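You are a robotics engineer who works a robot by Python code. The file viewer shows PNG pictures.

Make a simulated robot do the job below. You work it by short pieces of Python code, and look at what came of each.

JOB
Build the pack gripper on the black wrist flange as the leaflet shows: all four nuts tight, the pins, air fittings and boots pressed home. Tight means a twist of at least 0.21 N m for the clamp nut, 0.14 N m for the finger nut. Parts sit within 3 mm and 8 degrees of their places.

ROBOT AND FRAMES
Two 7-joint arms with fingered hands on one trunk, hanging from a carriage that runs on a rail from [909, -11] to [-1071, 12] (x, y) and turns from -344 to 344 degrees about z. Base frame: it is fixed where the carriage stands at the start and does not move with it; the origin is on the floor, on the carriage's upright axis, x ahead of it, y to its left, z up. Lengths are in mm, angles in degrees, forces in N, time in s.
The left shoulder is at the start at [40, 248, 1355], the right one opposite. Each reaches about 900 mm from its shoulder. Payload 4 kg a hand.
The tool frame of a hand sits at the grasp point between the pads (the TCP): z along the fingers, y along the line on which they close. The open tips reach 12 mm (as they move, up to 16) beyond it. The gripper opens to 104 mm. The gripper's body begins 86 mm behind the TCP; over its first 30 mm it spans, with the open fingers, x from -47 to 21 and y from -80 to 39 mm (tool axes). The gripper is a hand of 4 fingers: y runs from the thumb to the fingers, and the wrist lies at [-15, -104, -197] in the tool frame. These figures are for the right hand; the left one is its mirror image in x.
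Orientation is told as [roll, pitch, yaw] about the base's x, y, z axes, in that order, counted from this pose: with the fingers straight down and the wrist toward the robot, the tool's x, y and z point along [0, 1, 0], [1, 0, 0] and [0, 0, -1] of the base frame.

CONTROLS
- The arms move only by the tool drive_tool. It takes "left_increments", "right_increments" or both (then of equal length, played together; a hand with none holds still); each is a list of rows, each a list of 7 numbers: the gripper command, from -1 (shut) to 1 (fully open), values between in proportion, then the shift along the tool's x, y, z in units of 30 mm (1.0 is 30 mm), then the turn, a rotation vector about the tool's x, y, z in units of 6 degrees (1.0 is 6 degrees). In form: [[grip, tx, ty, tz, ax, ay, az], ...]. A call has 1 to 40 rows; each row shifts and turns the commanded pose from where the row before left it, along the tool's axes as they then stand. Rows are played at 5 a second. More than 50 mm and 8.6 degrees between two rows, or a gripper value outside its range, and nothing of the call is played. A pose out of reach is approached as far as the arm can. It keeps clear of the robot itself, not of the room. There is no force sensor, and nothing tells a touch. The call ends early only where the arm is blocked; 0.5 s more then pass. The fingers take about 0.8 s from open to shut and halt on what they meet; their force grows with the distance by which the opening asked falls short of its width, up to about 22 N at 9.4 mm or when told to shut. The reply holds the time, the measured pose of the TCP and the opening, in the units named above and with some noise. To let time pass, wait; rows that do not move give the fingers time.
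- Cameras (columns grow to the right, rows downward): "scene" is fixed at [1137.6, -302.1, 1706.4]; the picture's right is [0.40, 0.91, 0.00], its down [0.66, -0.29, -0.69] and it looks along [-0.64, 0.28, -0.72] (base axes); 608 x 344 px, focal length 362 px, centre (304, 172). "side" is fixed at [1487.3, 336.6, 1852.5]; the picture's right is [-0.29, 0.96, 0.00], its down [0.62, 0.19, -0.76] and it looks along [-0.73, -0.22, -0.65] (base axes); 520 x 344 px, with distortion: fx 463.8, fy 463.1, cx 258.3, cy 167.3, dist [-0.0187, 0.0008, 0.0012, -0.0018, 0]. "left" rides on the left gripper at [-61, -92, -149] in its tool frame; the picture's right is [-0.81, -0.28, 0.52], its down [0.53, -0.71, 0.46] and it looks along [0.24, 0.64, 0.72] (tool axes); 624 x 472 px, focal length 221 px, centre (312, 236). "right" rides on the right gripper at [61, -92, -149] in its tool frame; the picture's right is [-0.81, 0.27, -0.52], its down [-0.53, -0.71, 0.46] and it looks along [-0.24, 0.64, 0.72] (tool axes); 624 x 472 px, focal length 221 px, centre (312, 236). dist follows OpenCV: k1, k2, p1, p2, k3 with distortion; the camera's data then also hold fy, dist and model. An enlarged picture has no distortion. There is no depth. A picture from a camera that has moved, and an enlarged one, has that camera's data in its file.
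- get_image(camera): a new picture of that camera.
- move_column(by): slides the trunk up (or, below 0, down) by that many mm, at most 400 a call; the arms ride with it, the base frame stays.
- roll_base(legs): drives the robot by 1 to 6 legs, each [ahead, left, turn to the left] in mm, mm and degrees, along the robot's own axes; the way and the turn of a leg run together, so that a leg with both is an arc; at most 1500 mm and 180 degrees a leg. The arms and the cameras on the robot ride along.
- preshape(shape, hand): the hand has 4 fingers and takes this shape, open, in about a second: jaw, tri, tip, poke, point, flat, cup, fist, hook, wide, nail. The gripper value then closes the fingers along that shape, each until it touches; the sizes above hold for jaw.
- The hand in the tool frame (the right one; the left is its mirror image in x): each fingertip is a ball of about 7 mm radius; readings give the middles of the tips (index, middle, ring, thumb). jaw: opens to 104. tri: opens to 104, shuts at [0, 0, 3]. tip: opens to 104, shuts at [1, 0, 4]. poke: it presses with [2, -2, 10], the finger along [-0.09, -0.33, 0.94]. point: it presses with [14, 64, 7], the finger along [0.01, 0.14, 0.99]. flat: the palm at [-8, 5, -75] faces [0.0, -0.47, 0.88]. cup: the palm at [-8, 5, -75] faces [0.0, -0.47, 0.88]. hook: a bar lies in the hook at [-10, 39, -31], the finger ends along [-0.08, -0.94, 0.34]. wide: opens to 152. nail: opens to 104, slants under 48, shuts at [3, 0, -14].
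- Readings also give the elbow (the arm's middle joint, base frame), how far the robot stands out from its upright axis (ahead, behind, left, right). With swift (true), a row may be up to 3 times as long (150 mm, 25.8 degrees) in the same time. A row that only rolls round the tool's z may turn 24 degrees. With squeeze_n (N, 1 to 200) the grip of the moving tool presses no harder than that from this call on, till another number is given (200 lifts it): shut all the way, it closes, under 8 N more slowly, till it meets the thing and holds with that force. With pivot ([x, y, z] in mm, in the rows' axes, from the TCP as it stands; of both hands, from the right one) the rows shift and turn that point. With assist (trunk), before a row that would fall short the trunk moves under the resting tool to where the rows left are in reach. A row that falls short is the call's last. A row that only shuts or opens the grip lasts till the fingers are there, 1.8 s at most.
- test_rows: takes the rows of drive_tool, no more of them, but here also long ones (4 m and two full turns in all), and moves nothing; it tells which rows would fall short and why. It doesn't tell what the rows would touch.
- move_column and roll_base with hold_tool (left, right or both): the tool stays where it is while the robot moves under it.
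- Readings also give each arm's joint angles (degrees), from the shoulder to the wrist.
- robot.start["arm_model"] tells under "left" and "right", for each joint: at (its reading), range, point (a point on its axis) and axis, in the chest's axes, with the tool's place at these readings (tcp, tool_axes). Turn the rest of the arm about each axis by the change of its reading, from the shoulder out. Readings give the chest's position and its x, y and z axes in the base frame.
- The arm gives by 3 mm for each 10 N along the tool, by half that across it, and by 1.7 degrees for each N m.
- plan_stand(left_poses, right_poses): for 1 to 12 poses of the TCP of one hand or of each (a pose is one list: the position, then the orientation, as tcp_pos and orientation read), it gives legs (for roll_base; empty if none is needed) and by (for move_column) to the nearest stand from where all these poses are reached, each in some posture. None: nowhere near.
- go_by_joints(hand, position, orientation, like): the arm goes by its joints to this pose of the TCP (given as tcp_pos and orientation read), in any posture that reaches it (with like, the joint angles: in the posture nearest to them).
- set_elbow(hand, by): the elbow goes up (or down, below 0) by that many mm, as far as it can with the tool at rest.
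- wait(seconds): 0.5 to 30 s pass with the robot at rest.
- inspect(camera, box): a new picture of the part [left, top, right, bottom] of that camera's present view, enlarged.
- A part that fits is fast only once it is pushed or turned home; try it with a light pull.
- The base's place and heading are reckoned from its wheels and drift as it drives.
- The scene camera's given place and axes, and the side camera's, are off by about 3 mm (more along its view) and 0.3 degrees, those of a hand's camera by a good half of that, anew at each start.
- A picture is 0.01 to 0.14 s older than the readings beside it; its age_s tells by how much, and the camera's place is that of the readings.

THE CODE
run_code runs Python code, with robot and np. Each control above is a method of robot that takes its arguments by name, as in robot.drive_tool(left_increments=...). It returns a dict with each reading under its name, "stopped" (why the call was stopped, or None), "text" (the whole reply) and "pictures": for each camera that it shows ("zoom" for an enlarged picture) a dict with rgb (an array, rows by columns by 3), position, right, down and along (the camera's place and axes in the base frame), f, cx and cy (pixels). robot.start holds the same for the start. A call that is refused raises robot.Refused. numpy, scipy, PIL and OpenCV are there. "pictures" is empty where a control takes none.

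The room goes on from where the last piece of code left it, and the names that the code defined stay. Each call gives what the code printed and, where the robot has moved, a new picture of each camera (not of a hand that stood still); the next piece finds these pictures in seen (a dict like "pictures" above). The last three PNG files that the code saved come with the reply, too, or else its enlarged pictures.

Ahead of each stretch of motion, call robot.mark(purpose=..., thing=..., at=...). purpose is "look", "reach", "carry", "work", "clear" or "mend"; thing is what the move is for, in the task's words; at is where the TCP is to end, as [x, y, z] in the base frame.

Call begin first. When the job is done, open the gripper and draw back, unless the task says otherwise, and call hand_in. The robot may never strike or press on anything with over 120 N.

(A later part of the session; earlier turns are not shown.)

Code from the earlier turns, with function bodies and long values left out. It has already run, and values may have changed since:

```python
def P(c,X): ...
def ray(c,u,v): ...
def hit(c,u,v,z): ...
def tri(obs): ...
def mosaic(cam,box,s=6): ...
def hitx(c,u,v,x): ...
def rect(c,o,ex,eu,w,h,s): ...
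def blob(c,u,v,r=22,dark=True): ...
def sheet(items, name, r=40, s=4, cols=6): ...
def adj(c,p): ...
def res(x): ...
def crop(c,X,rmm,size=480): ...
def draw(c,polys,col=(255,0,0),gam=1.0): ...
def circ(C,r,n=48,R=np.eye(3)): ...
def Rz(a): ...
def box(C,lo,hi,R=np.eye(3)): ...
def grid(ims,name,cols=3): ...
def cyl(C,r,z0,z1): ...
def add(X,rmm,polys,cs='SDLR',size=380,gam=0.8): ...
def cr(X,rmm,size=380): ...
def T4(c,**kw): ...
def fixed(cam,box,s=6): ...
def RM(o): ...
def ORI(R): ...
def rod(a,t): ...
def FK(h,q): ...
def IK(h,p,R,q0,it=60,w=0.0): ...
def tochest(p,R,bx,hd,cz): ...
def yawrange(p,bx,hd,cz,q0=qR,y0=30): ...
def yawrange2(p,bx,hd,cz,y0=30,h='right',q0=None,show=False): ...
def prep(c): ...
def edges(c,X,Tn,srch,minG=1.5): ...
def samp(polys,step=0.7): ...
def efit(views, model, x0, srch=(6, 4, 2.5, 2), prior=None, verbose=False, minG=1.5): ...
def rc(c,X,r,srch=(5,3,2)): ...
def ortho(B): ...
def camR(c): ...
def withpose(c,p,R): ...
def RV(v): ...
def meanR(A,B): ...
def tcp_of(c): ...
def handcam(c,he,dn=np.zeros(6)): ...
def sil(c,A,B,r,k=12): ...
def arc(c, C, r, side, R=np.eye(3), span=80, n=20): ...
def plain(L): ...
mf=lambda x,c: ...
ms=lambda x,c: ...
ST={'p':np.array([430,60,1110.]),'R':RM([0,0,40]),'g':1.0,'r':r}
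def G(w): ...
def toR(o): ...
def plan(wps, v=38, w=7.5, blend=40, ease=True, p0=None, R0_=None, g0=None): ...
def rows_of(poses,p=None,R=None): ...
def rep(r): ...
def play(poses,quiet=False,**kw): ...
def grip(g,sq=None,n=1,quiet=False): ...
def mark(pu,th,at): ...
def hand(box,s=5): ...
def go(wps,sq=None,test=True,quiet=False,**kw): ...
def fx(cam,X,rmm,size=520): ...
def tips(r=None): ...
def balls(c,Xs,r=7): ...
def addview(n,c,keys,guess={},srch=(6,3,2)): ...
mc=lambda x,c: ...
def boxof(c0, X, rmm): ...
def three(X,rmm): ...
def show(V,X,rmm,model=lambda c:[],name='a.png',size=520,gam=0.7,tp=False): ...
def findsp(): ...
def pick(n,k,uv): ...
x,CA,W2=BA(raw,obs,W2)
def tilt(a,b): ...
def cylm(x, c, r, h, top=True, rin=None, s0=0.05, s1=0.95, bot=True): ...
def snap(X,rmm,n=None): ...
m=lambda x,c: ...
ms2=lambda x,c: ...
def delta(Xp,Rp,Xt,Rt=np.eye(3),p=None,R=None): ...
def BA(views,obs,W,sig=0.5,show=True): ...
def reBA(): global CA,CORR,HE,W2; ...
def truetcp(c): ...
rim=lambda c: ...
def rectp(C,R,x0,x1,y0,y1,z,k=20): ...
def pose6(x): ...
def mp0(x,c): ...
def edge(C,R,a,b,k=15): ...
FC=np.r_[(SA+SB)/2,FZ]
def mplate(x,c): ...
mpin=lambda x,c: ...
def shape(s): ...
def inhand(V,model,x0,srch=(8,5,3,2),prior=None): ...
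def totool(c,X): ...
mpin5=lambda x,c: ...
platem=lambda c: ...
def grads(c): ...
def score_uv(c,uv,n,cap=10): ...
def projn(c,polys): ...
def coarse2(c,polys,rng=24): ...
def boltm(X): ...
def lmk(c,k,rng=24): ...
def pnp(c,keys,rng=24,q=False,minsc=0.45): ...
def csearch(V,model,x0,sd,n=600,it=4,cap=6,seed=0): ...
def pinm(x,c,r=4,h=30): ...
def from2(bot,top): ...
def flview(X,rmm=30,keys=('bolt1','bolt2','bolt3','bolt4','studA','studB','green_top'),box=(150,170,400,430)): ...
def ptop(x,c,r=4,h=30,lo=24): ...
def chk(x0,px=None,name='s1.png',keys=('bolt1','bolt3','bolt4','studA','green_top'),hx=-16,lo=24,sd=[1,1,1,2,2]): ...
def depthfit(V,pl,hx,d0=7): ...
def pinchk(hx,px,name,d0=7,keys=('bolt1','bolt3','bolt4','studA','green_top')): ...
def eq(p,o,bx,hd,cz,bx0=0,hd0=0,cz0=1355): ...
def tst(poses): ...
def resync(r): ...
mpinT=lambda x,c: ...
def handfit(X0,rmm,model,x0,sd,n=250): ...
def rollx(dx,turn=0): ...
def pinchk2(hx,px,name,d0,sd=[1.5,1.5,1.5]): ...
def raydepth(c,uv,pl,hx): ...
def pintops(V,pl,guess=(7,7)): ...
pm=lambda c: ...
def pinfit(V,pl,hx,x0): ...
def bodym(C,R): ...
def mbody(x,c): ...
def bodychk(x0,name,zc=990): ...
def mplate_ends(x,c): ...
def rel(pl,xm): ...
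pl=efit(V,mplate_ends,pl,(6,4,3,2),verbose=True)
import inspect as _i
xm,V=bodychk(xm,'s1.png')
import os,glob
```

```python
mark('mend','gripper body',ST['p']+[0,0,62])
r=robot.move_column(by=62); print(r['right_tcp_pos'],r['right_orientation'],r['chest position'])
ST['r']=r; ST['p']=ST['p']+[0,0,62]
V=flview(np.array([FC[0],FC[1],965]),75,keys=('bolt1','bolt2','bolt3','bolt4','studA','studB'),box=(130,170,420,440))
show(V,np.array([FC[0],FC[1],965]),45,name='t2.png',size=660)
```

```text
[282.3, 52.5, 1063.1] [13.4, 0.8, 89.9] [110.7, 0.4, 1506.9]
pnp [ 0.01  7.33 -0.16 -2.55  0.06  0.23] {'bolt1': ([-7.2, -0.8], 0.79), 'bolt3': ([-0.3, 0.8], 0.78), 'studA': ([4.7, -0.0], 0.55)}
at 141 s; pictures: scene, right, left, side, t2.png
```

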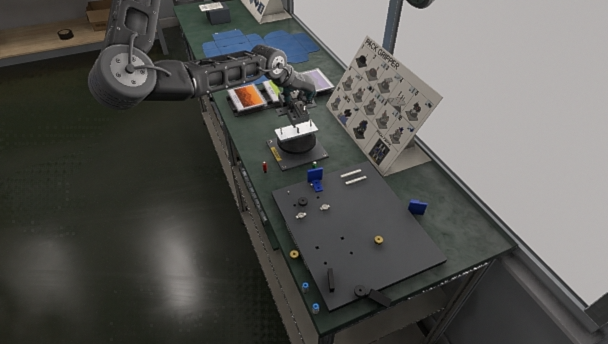

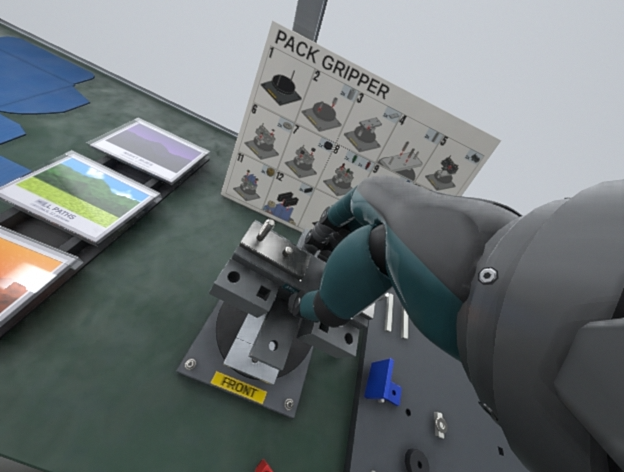

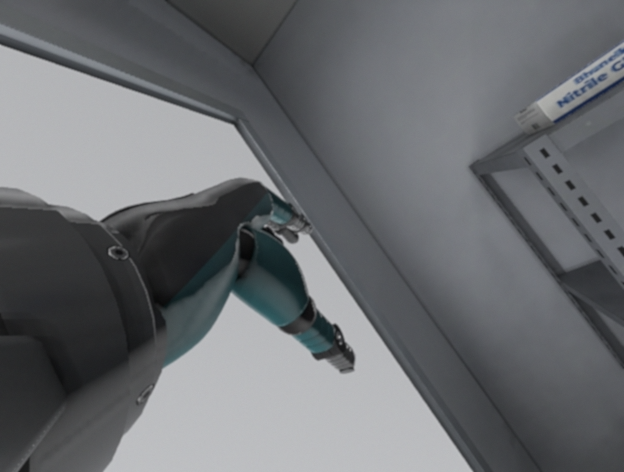

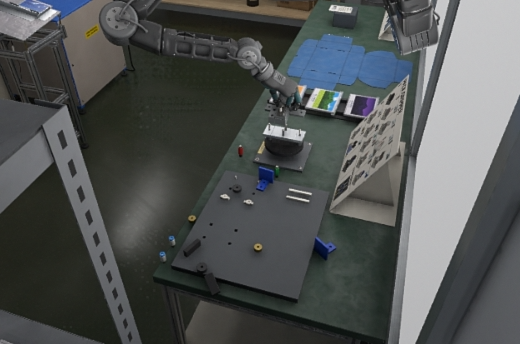

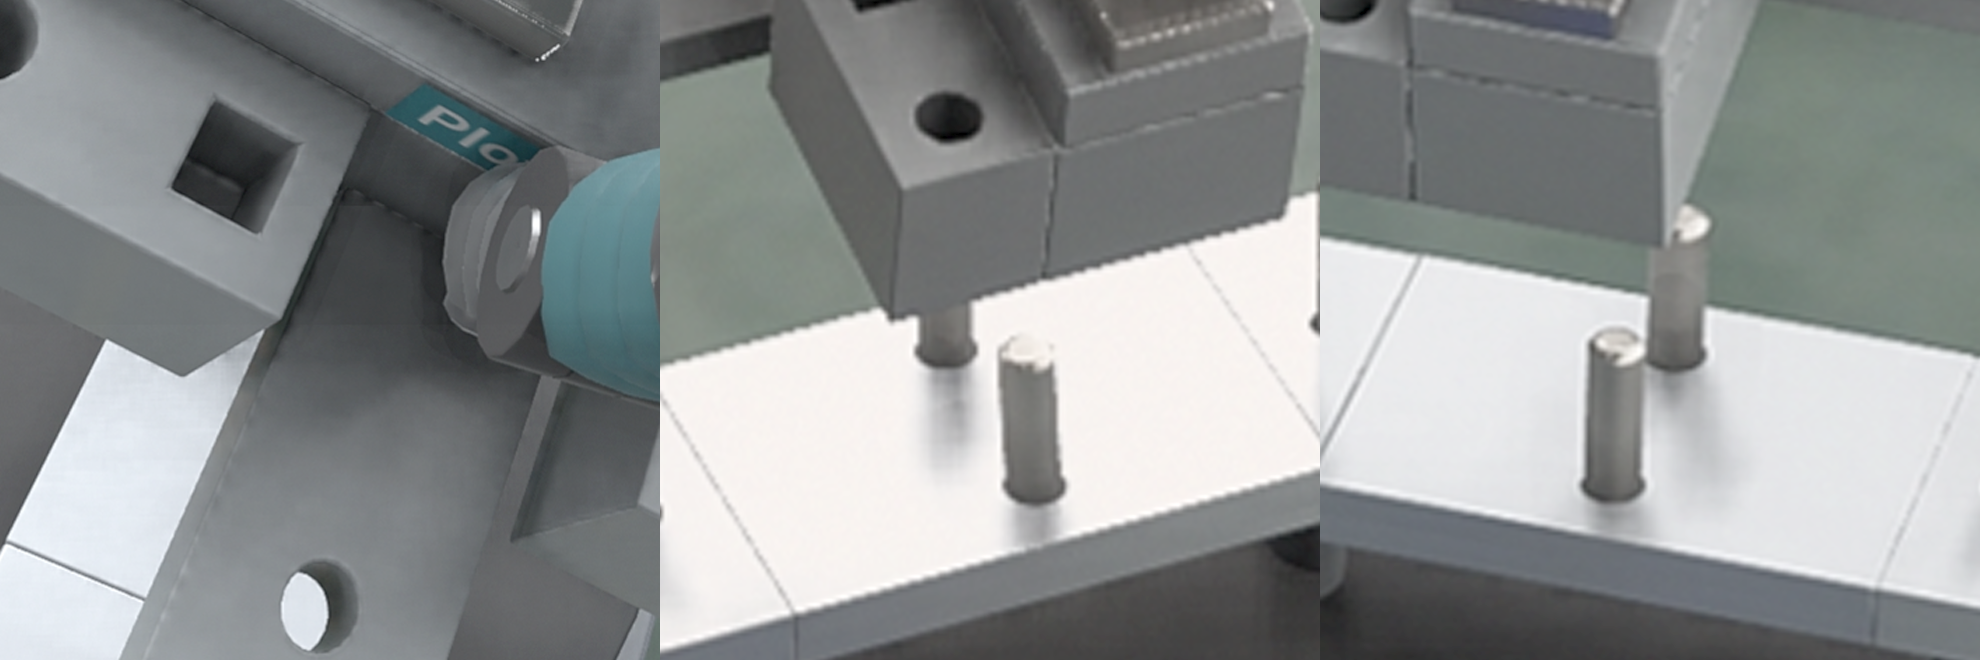

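```python
res=[]
for it in range(3):
    V=[fx('scene',np.array([FC[0],FC[1],955]),80),fx('side',np.array([FC[0],FC[1],955]),80)]
    pl=efit(V,mplate,pl,(5,3,2,2)); C,R=pose6(pl)
    def pm(x,c,hx=16):
        B=C+R@[hx+x[0],x[1],0]; T_=C+R@[hx+x[2],x[3],x[4]]; a=(T_-B)/np.linalg.norm(T_-B); Rp=tilt(np.degrees(-a[1]),np.degrees(a[0]))
        return sil(c,B+a*2,T_-a*2.5,4,18)+[circ(T_,2.5,16,Rp),arc(c,T_-a*1.5,4,-1,Rp,n=12)]
    xB=efit(V,pm,[0,0,1,0,23],(5,3,2,2))
    print(pl,'B',xB)
grid([draw(crop(c,C+R@[16,0,13],17,900),plain(pm(xB,c)),gam=1.3) for c in V],'t1.png',2)
grid([draw(crop(c,C+R@[16,0,13],17,900),[],gam=2.0) for c in V],'t3.png',2)
```

```text
[274.4   51.17 950.01  -0.    -0.06  -0.64] B [ 0.1   0.07 -1.18 -0.81 19.34]
[274.4   51.17 950.02   0.    -0.05  -0.63] B [ 0.05  0.05 -1.11 -0.78 19.42]
[274.4   51.17 950.01  -0.    -0.05  -0.64] B [ 0.11  0.07 -1.19 -0.81 19.33]
at 141 s; pictures: t1.png, t3.png
```

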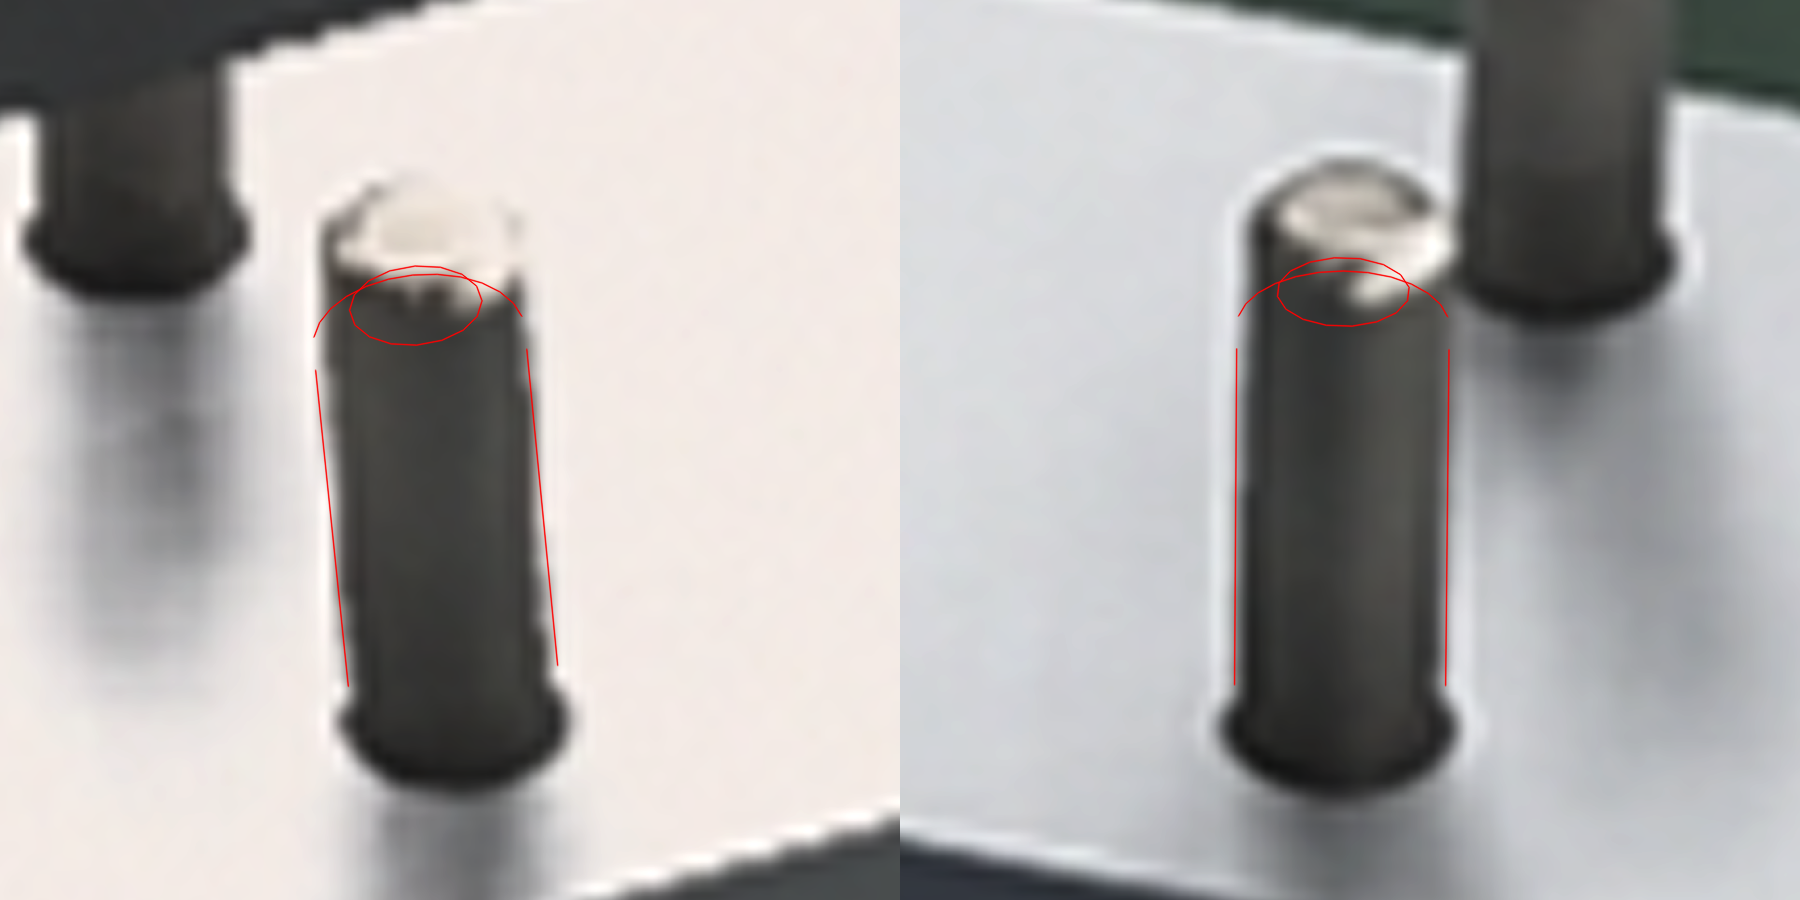

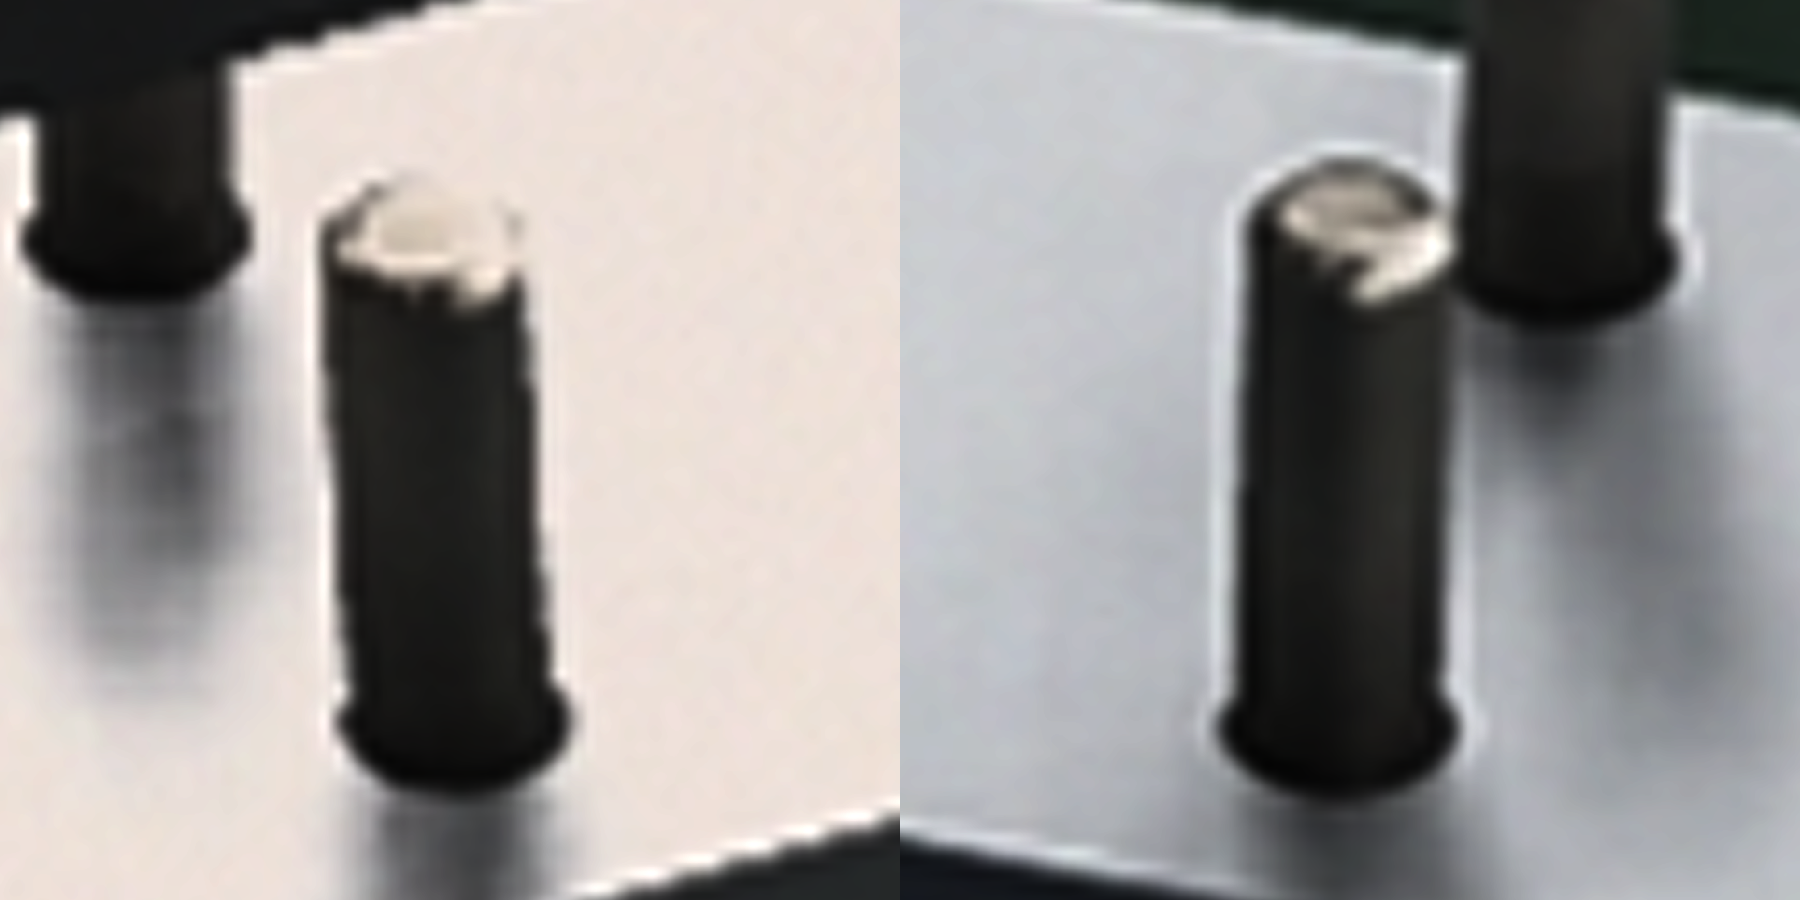

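```python
cs=[crop(c,C+R@[16,0,13],17,900) for c in V]
try:
    Xt=tri([(cs[0],(424,234)),(cs[1],(447,209))]); print(Xt)
except Exception as e: print(e)
def pm2(x,c,hx=16,H=22.5):
    B=C+R@[hx+x[0],x[1],0]; T_=C+R@[hx+x[2],x[3],23]; a=(T_-B)/np.linalg.norm(T_-B)
    return sil(c,B+a*2.5,B+a*(H-3),x[4],24)
for it in range(4):
    V=[fx('scene',np.array([FC[0],FC[1],955]),40),fx('side',np.array([FC[0],FC[1],955]),40)]
    xB=efit(V,pm2,[0,0,0,0,3.9],(5,3,2,2)); print(xB)
def pm3(x,c,hx=16):
    B=C+R@[hx+x[0],x[1],0]; T_=C+R@[hx+x[2],x[3],23]; a=(T_-B)/np.linalg.norm(T_-B); Rp=tilt(np.degrees(-a[1]),np.degrees(a[0]))
    return sil(c,B,T_-a*1.5,x[4],18)+[circ(T_,2.5,16,Rp),circ(T_-a*1.5,x[4],24,Rp),circ(C+R@[hx,0,0],4.25,24)]
grid([draw(crop(c,C+R@[16,0,13],17,900),plain(pm3(xB,c)),gam=1.0) for c in V],'t2.png',2)
```

```text
not enough values to unpack (expected 3, got 2)
[-0.27 -0.11 -1.04 -0.64  3.81]
[-0.28 -0.11 -1.02 -0.64  3.81]
[-0.27 -0.11 -1.04 -0.64  3.81]
[-0.27 -0.11 -1.03 -0.64  3.81]
at 141 s; pictures: t2.png
```

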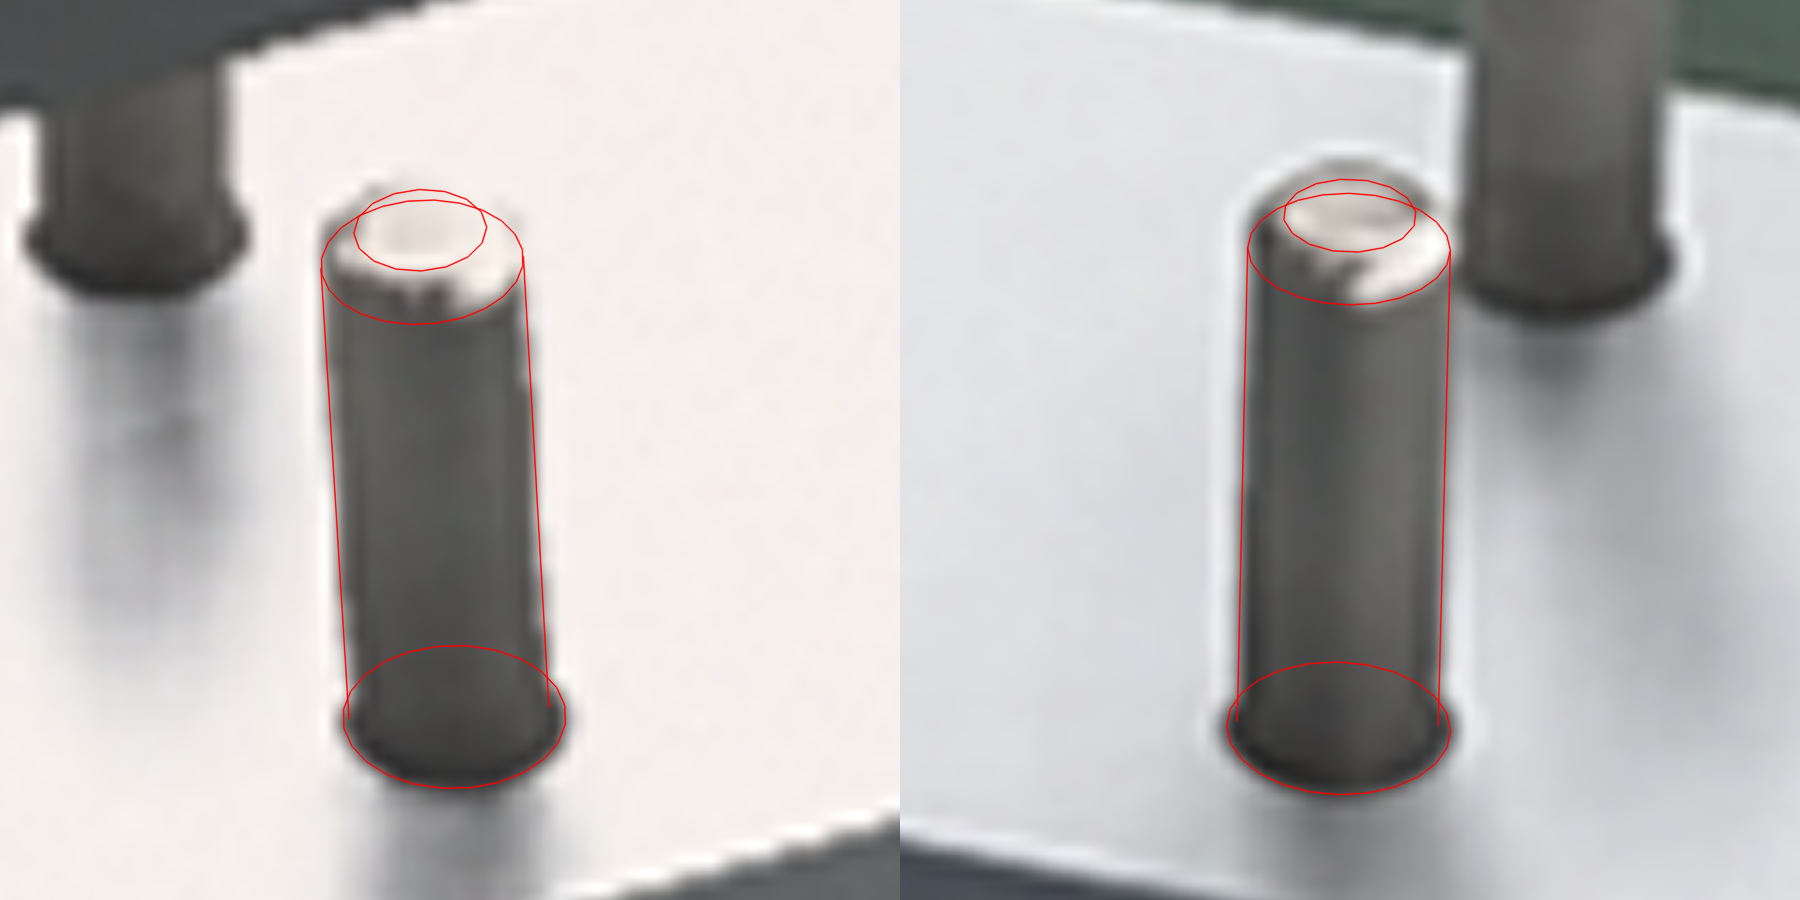

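```python
V=[fx('scene',np.array([FC[0],FC[1],960]),50),fx('side',np.array([FC[0],FC[1],960]),50)]
def pmA(x,c):
    B=C+R@[-16+x[0],x[1],0]; T_=C+R@[-16+x[2],x[3],23]; a=(T_-B)/np.linalg.norm(T_-B)
    if c['position'][1]<0: return sil(c,B+a*2.5,B+a*6,3.81,8)
    s=sil(c,B+a*2.5,B+a*20,3.81,24); s2=sil(c,B+a*5,B+a*16,3.81,16)
    u=[P(c,q[0][0])[0] for q in s]; k=int(np.argmax(u)); Rp=tilt(np.degrees(-a[1]),np.degrees(a[0]))
    return [s[k],s2[1-k]]
xA=efit(V,pmA,[0,0,0.4,-0.6],(4,3,2,2),prior=[.5,.5,1,1]);print('A',xA)
grid([draw(crop(c,C+R@[-16,0,13],17,700),plain(pm3(list(xA)+[3.81],c,-16)),gam=1.0) for c in V],'t1.png',2)
Xb=np.array([FC[0],FC[1],1055]);V=[fx('scene',Xb,90),fx('side',Xb,90)]
xb=efit(V,mbody,np.array(xm)+[0,0,62,0,0,0],(10,7,5,3,2),verbose=True);print(xb)
Cb,Rb=pose6(xb);show(V,Xb-[0,0,5],75,lambda c:bodym(Cb,Rb),name='t3.png',size=600)
```

```text
A [-0.03  0.04  0.34 -0.33]
n 593 med 0.33
[ 276.63   51.28 1034.49   -0.25   11.74   -0.46]
at 141 s; pictures: t1.png, t3.png
```

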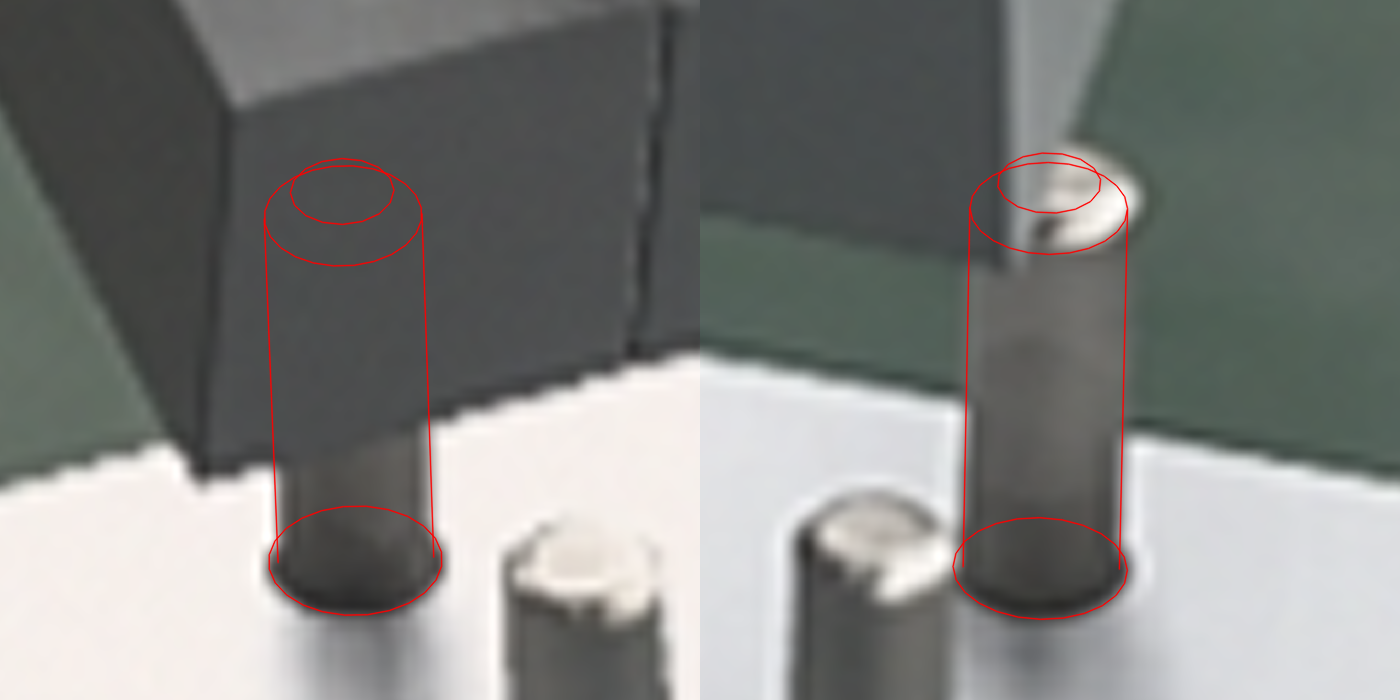

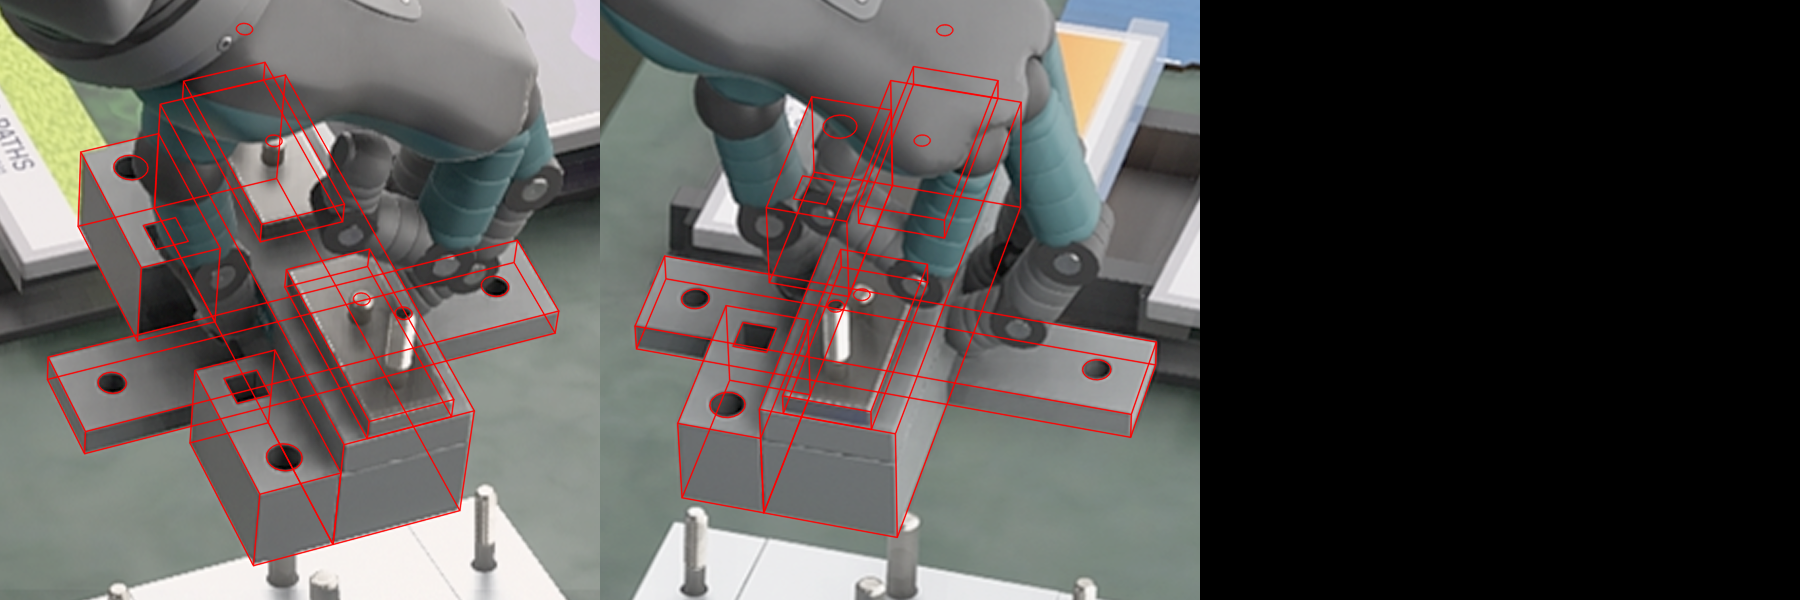

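```python
def rel(pl,xm,A=(-0.1,0.15),B=(-1.04,-0.64)):
    C,R=pose6(pl);Cb,Rb=pose6(xm)
    for nm,tp,hx in(('A',[-16+A[0],A[1],23],-16),('B',[16+B[0],B[1],23],16)): print(nm,Rb.T@(C+R@tp-Cb)-[hx,0,0],end=' ')
    for nm,S_,hy in(('sA',W2['studA'],-52),('sB',W2['studB'],52)): print(nm,Rb.T@(S_-Cb)-[0,hy,0],end=' ')
    print()
TB=np.array([273.9,51.05,977.5])
p,Rr=delta(Cb,Rb,TB,Rz(-0.58)); print(p,ORI(Rr))
mark('carry','gripper body',p)
go([(p+[0,0,14],Rr),(p,Rr)],v=25,w=6)
xm,V=bodychk(list(TB)+[0,0,-0.58],'t1.png'); rel(pl,xm)
```

```text
[ 272.08   50.82 1009.57] [ 2.    0.85 89.91]
t 142.6 tcp [273.9, 51.5, 1005.5] [1.6, 0.8, 89.7] err [ 1.8  0.7 -4.1] w 25.7 | q [41.6, 38.8, -109.0, 125.7, 10.4, -46.3, 34.6] elbow [421.2, -364.3, 1297.4]
   tips [[7.9, 21.3, 4.0], [-9.5, 20.0, 3.2], [-24.8, -3.9, -66.2], [-1.0, -21.9, 2.5]] chest [110.7, 0.4, 1506.9] stopped: None
pnp [-1.37 -0.38 -1.41  0.    0.04  0.03] {'bolt1': ([-0.3, -1.0], 0.77), 'bolt3': ([-0.4, 0.6], 0.66), 'bolt4': ([0.6, 0.2], 0.69)}
n 642 med 0.25
body [272.23  50.85 976.43  -0.49  -0.3    0.24] [272.08  50.77 976.29  -0.57  -0.27   0.46] tcp [ 271.87   51.35 1004.47] cmd [ 272.08   50.82 1009.57]
A [ 2.12  0.8  -3.29] B [ 1.16 -0.52 -3.42] sA [ 1.38  0.54 -2.26] sB [ 3.03  0.75 -2.  ]
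at 143 s; pictures: scene, right, side, t1.png
```

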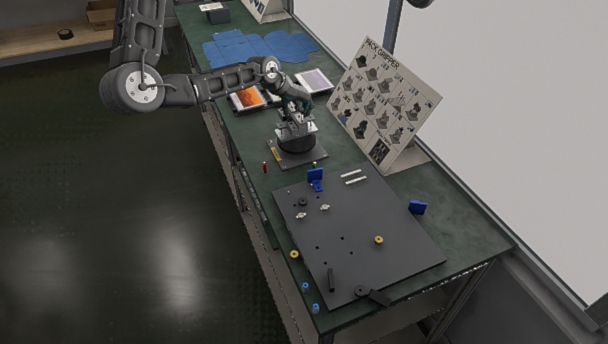

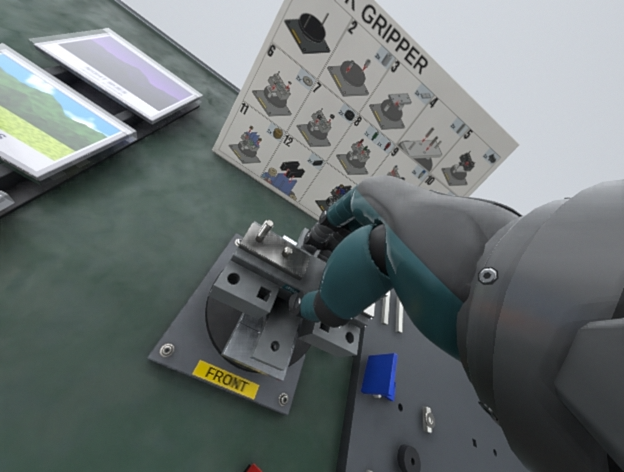

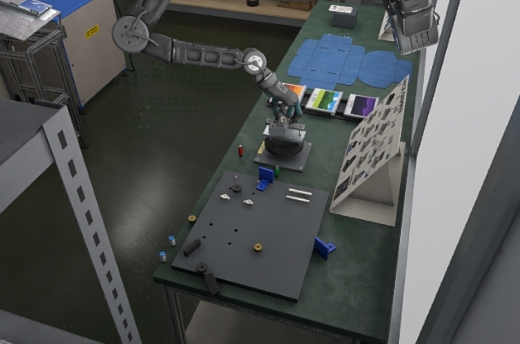

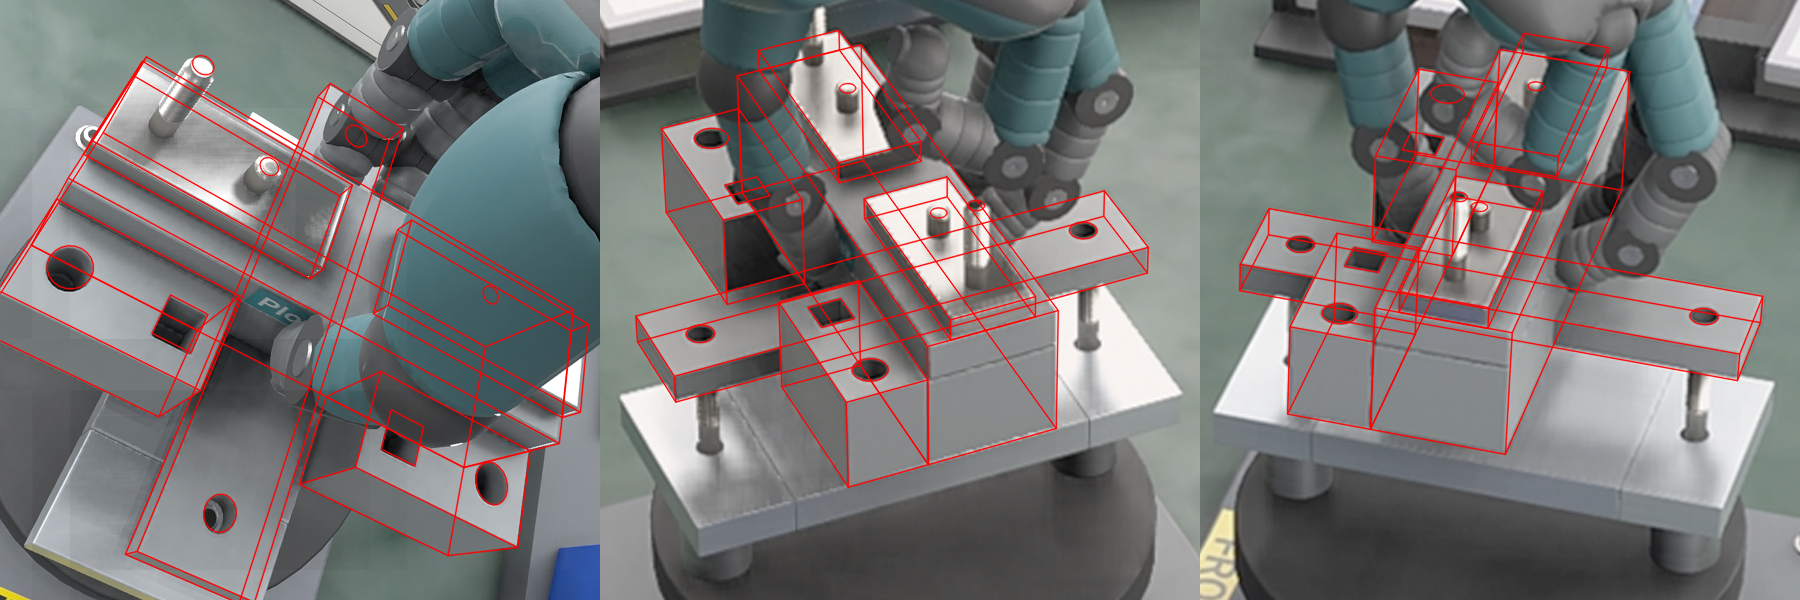

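```python
Cb,Rb=pose6(xm); TB=np.array([273.95,51.1,975.2])
p,Rr=delta(Cb,Rb,TB,Rz(-0.58)); print(p,ORI(Rr))
go([(p,Rr)],v=2,w=1)
xm,V=bodychk(list(TB)+[0,0,-0.58],'t2.png'); rel(pl,xm)
```

```text
[ 274.03   50.79 1008.41] [ 2.28  0.32 88.98]
t 143.5 tcp [275.7, 51.3, 1004.3] [1.9, 0.1, 88.7] err [ 1.7  0.5 -4.1] w 25.9 | q [40.9, 39.4, -108.4, 125.6, 9.5, -45.5, 35.4] elbow [415.7, -368.4, 1295.4]
   tips [[8.1, 21.2, 3.5], [-9.8, 21.4, 3.5], [-24.8, -3.9, -66.2], [-1.0, -21.9, 2.5]] chest [110.6, 0.2, 1506.9] stopped: None
pnp [-0.69 -0.75 -0.94 -0.01  0.03  0.03] {'bolt1': ([-0.3, -0.7], 0.72), 'bolt3': ([-0.3, 0.5], 0.66), 'bolt4': ([0.5, 0.2], 0.88)}
n 636 med 0.25
body [274.18  50.64 975.37  -0.04   0.16  -0.01] [274.23  50.5  975.39  -0.11   0.3    0.09] tcp [ 274.23   50.79 1003.67] cmd [ 274.03   50.79 1008.41]
A [ 0.09  0.95 -2.44] B [-0.86 -0.21 -2.29] sA [-0.38  0.78 -0.86] sB [ 0.71  1.   -1.41]
at 143 s; pictures: scene, side, t2.png
```

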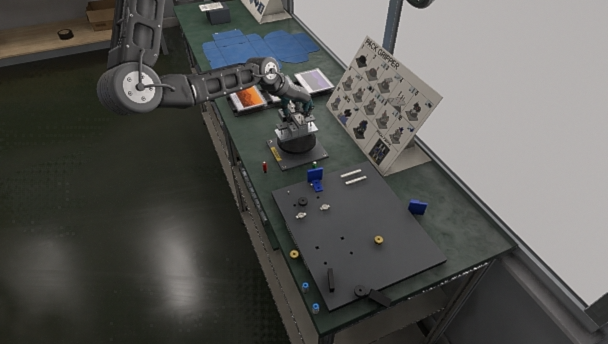

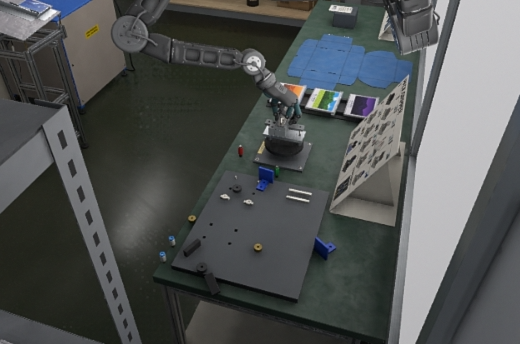

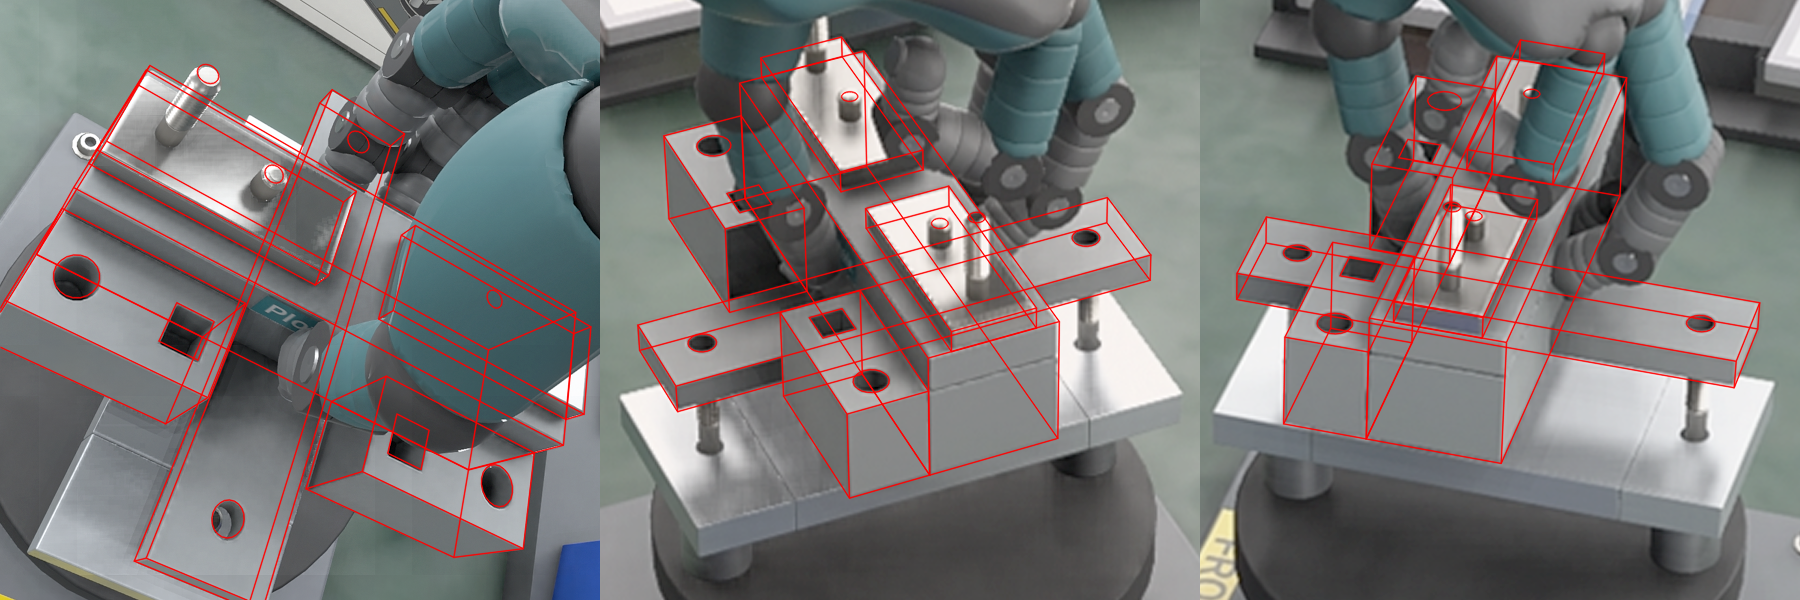

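```python
Cb,Rb=pose6(xm); TB=np.array([273.9,51.25,974.3])
p,Rr=delta(Cb,Rb,TB,Rz(-0.6)); print(p,ORI(Rr))
go([(p,Rr),(p-[0,0,6.5],Rr)],v=2,w=1,blend=0)
xm,V=bodychk([273.9,51.2,970,0,0,-0.58],'t1.png'); pl=efit(V[1:],mplate_ends,pl,(5,3,2));print('pl',pl); rel(pl,xm)
```

```text
[ 273.6    51.43 1007.33] [ 2.05  0.23 88.34]
t 144.7 tcp [275.2, 52.9, 1001.0] [1.8, 0.1, 88.2] err [1.6 1.5 0.2] w 26.0 | q [40.3, 39.2, -108.2, 125.0, 8.8, -45.2, 35.8] elbow [417.7, -366.1, 1296.0]
   tips [[8.1, 21.2, 3.5], [-8.7, 21.2, 3.0], [-24.8, -3.9, -66.2], [-1.0, -21.9, 2.5]] chest [110.8, 0.4, 1507.0] stopped: None
pnp [-0.28 -0.33 -0.73  0.01  0.02  0.07] {'bolt1': ([-0.4, -1.0], 0.77), 'bolt3': ([-0.1, 1.0], 0.65), 'bolt4': ([0.4, -0.0], 0.88)}
n 635 med 0.25
body [274.88  51.78 972.41  -0.26  -1.21  -0.63] [274.93  51.88 972.41  -0.17  -1.18  -0.61] tcp [ 274.48   52.35 1000.19] cmd [ 273.6    51.43 1000.83]
pl [274.23  51.25 949.88  -0.06   0.53  -0.67]
A [-0.54 -0.4   0.96] B [-1.49 -1.21  0.03] sA [-0.44 -0.5   2.  ] sB [-0.56 -0.28  1.67]
at 145 s; pictures: scene, right, side, t1.png
```

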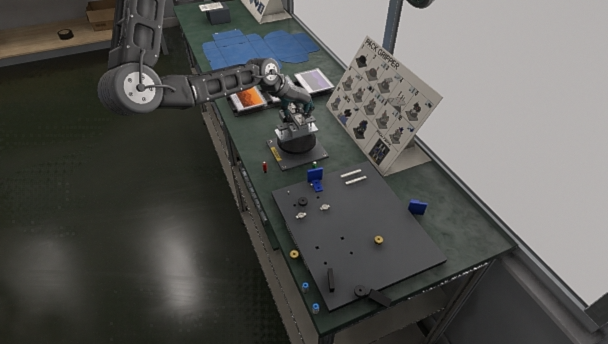

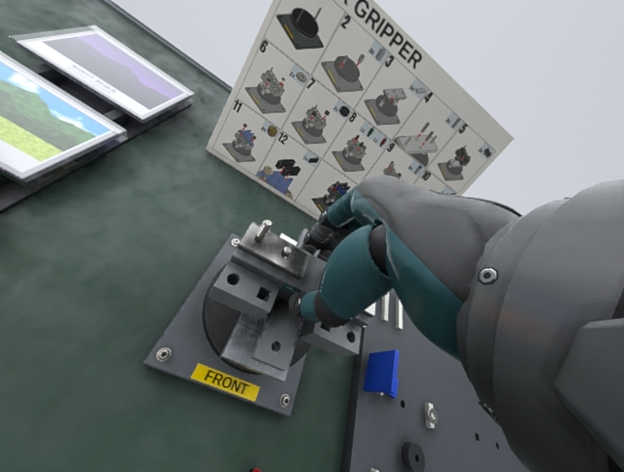

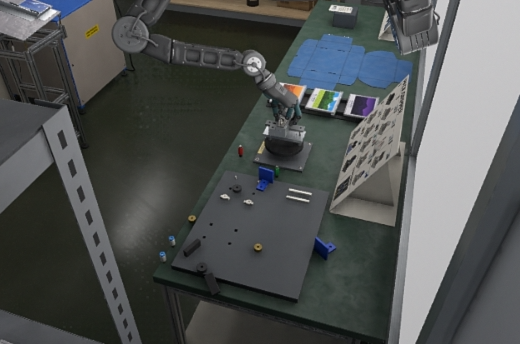

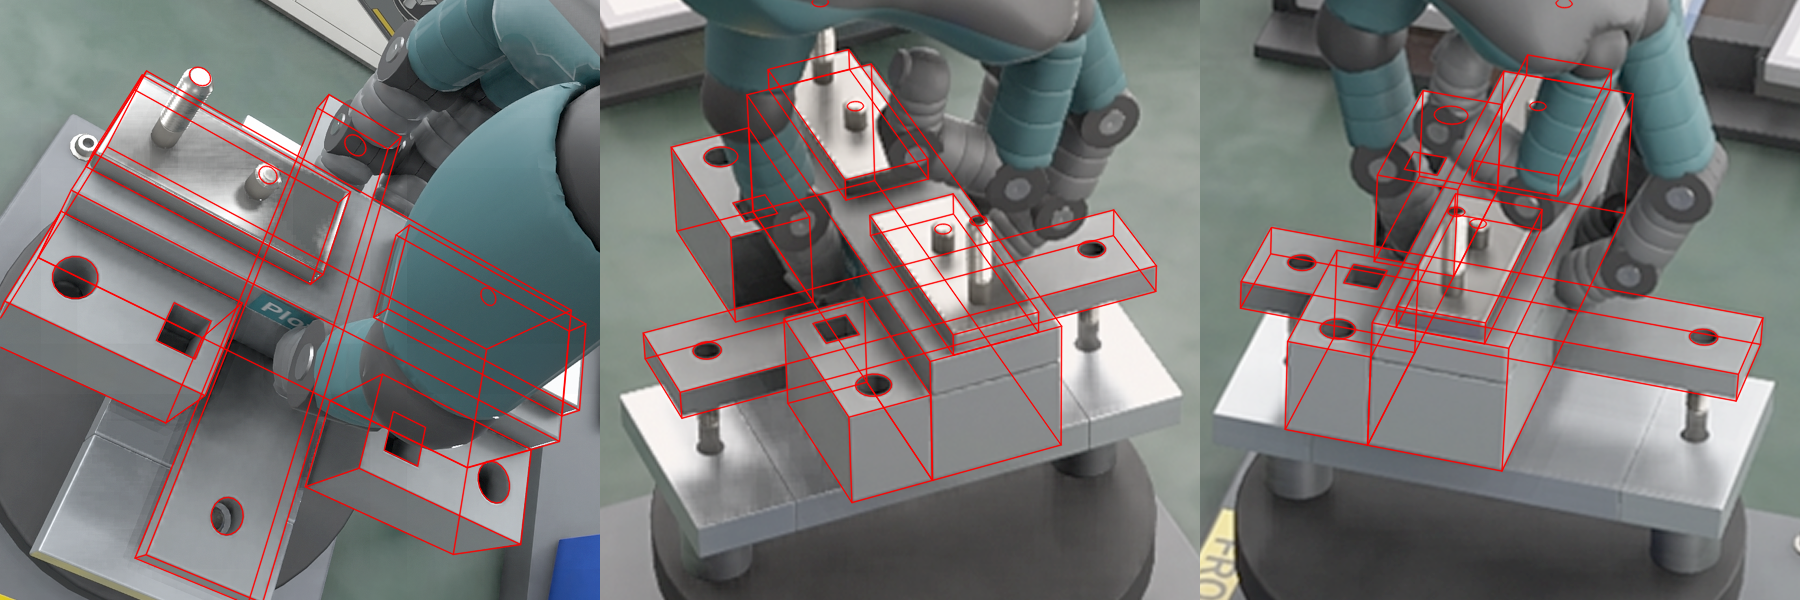

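```python
p=ST['p'].copy()
mark('work','gripper body',p+[-1.8,-1.5,-3])
go([(p+[-0.4,-0.3,3.3],None),(p+[-1.8,-1.5,3.3],None),(p+[-1.8,-1.5,-2],None)],v=1.8,w=1,blend=0)
xm,V=bodychk([273.9,51.2,970,0,0,-0.58],'t2.png'); pl=efit(V[1:],mplate_ends,pl,(5,3,2));print('pl',pl); rel(pl,xm)
```

```text
t 146.5 tcp [274.0, 51.4, 996.4] [1.8, 0.2, 88.2] err [ 2.2  1.5 -2.4] w 26.0 | q [39.7, 39.3, -108.2, 124.4, 8.2, -44.9, 35.8] elbow [414.1, -367.0, 1294.4]
   tips [[8.1, 21.2, 3.5], [-8.7, 21.2, 3.0], [-24.8, -3.9, -66.2], [0.2, -21.7, 2.8]] chest [110.9, 0.4, 1506.9] stopped: None
pnp [-0.37 -0.55 -0.05  0.02  0.04 -0.02] {'bolt1': ([-0.5, -0.4], 0.75), 'bolt3': ([-0.3, 0.7], 0.63), 'bolt4': ([1.0, -0.3], 0.86)}
n 625 med 0.26
body [273.75  50.8  967.54   0.1   -1.15  -0.87] [273.76  50.84 967.47   0.17  -1.18  -0.81] tcp [273.33  51.07 995.73] cmd [271.8   49.93 998.83]
pl [274.13  51.13 949.86  -0.04  -0.09  -0.64]
A [0.34 0.44 5.64] B [-0.6  -0.24  5.06] sA [1.   0.55 7.2 ] sB [0.47 0.77 6.23]
at 147 s; pictures: scene, right, side, t2.png
```

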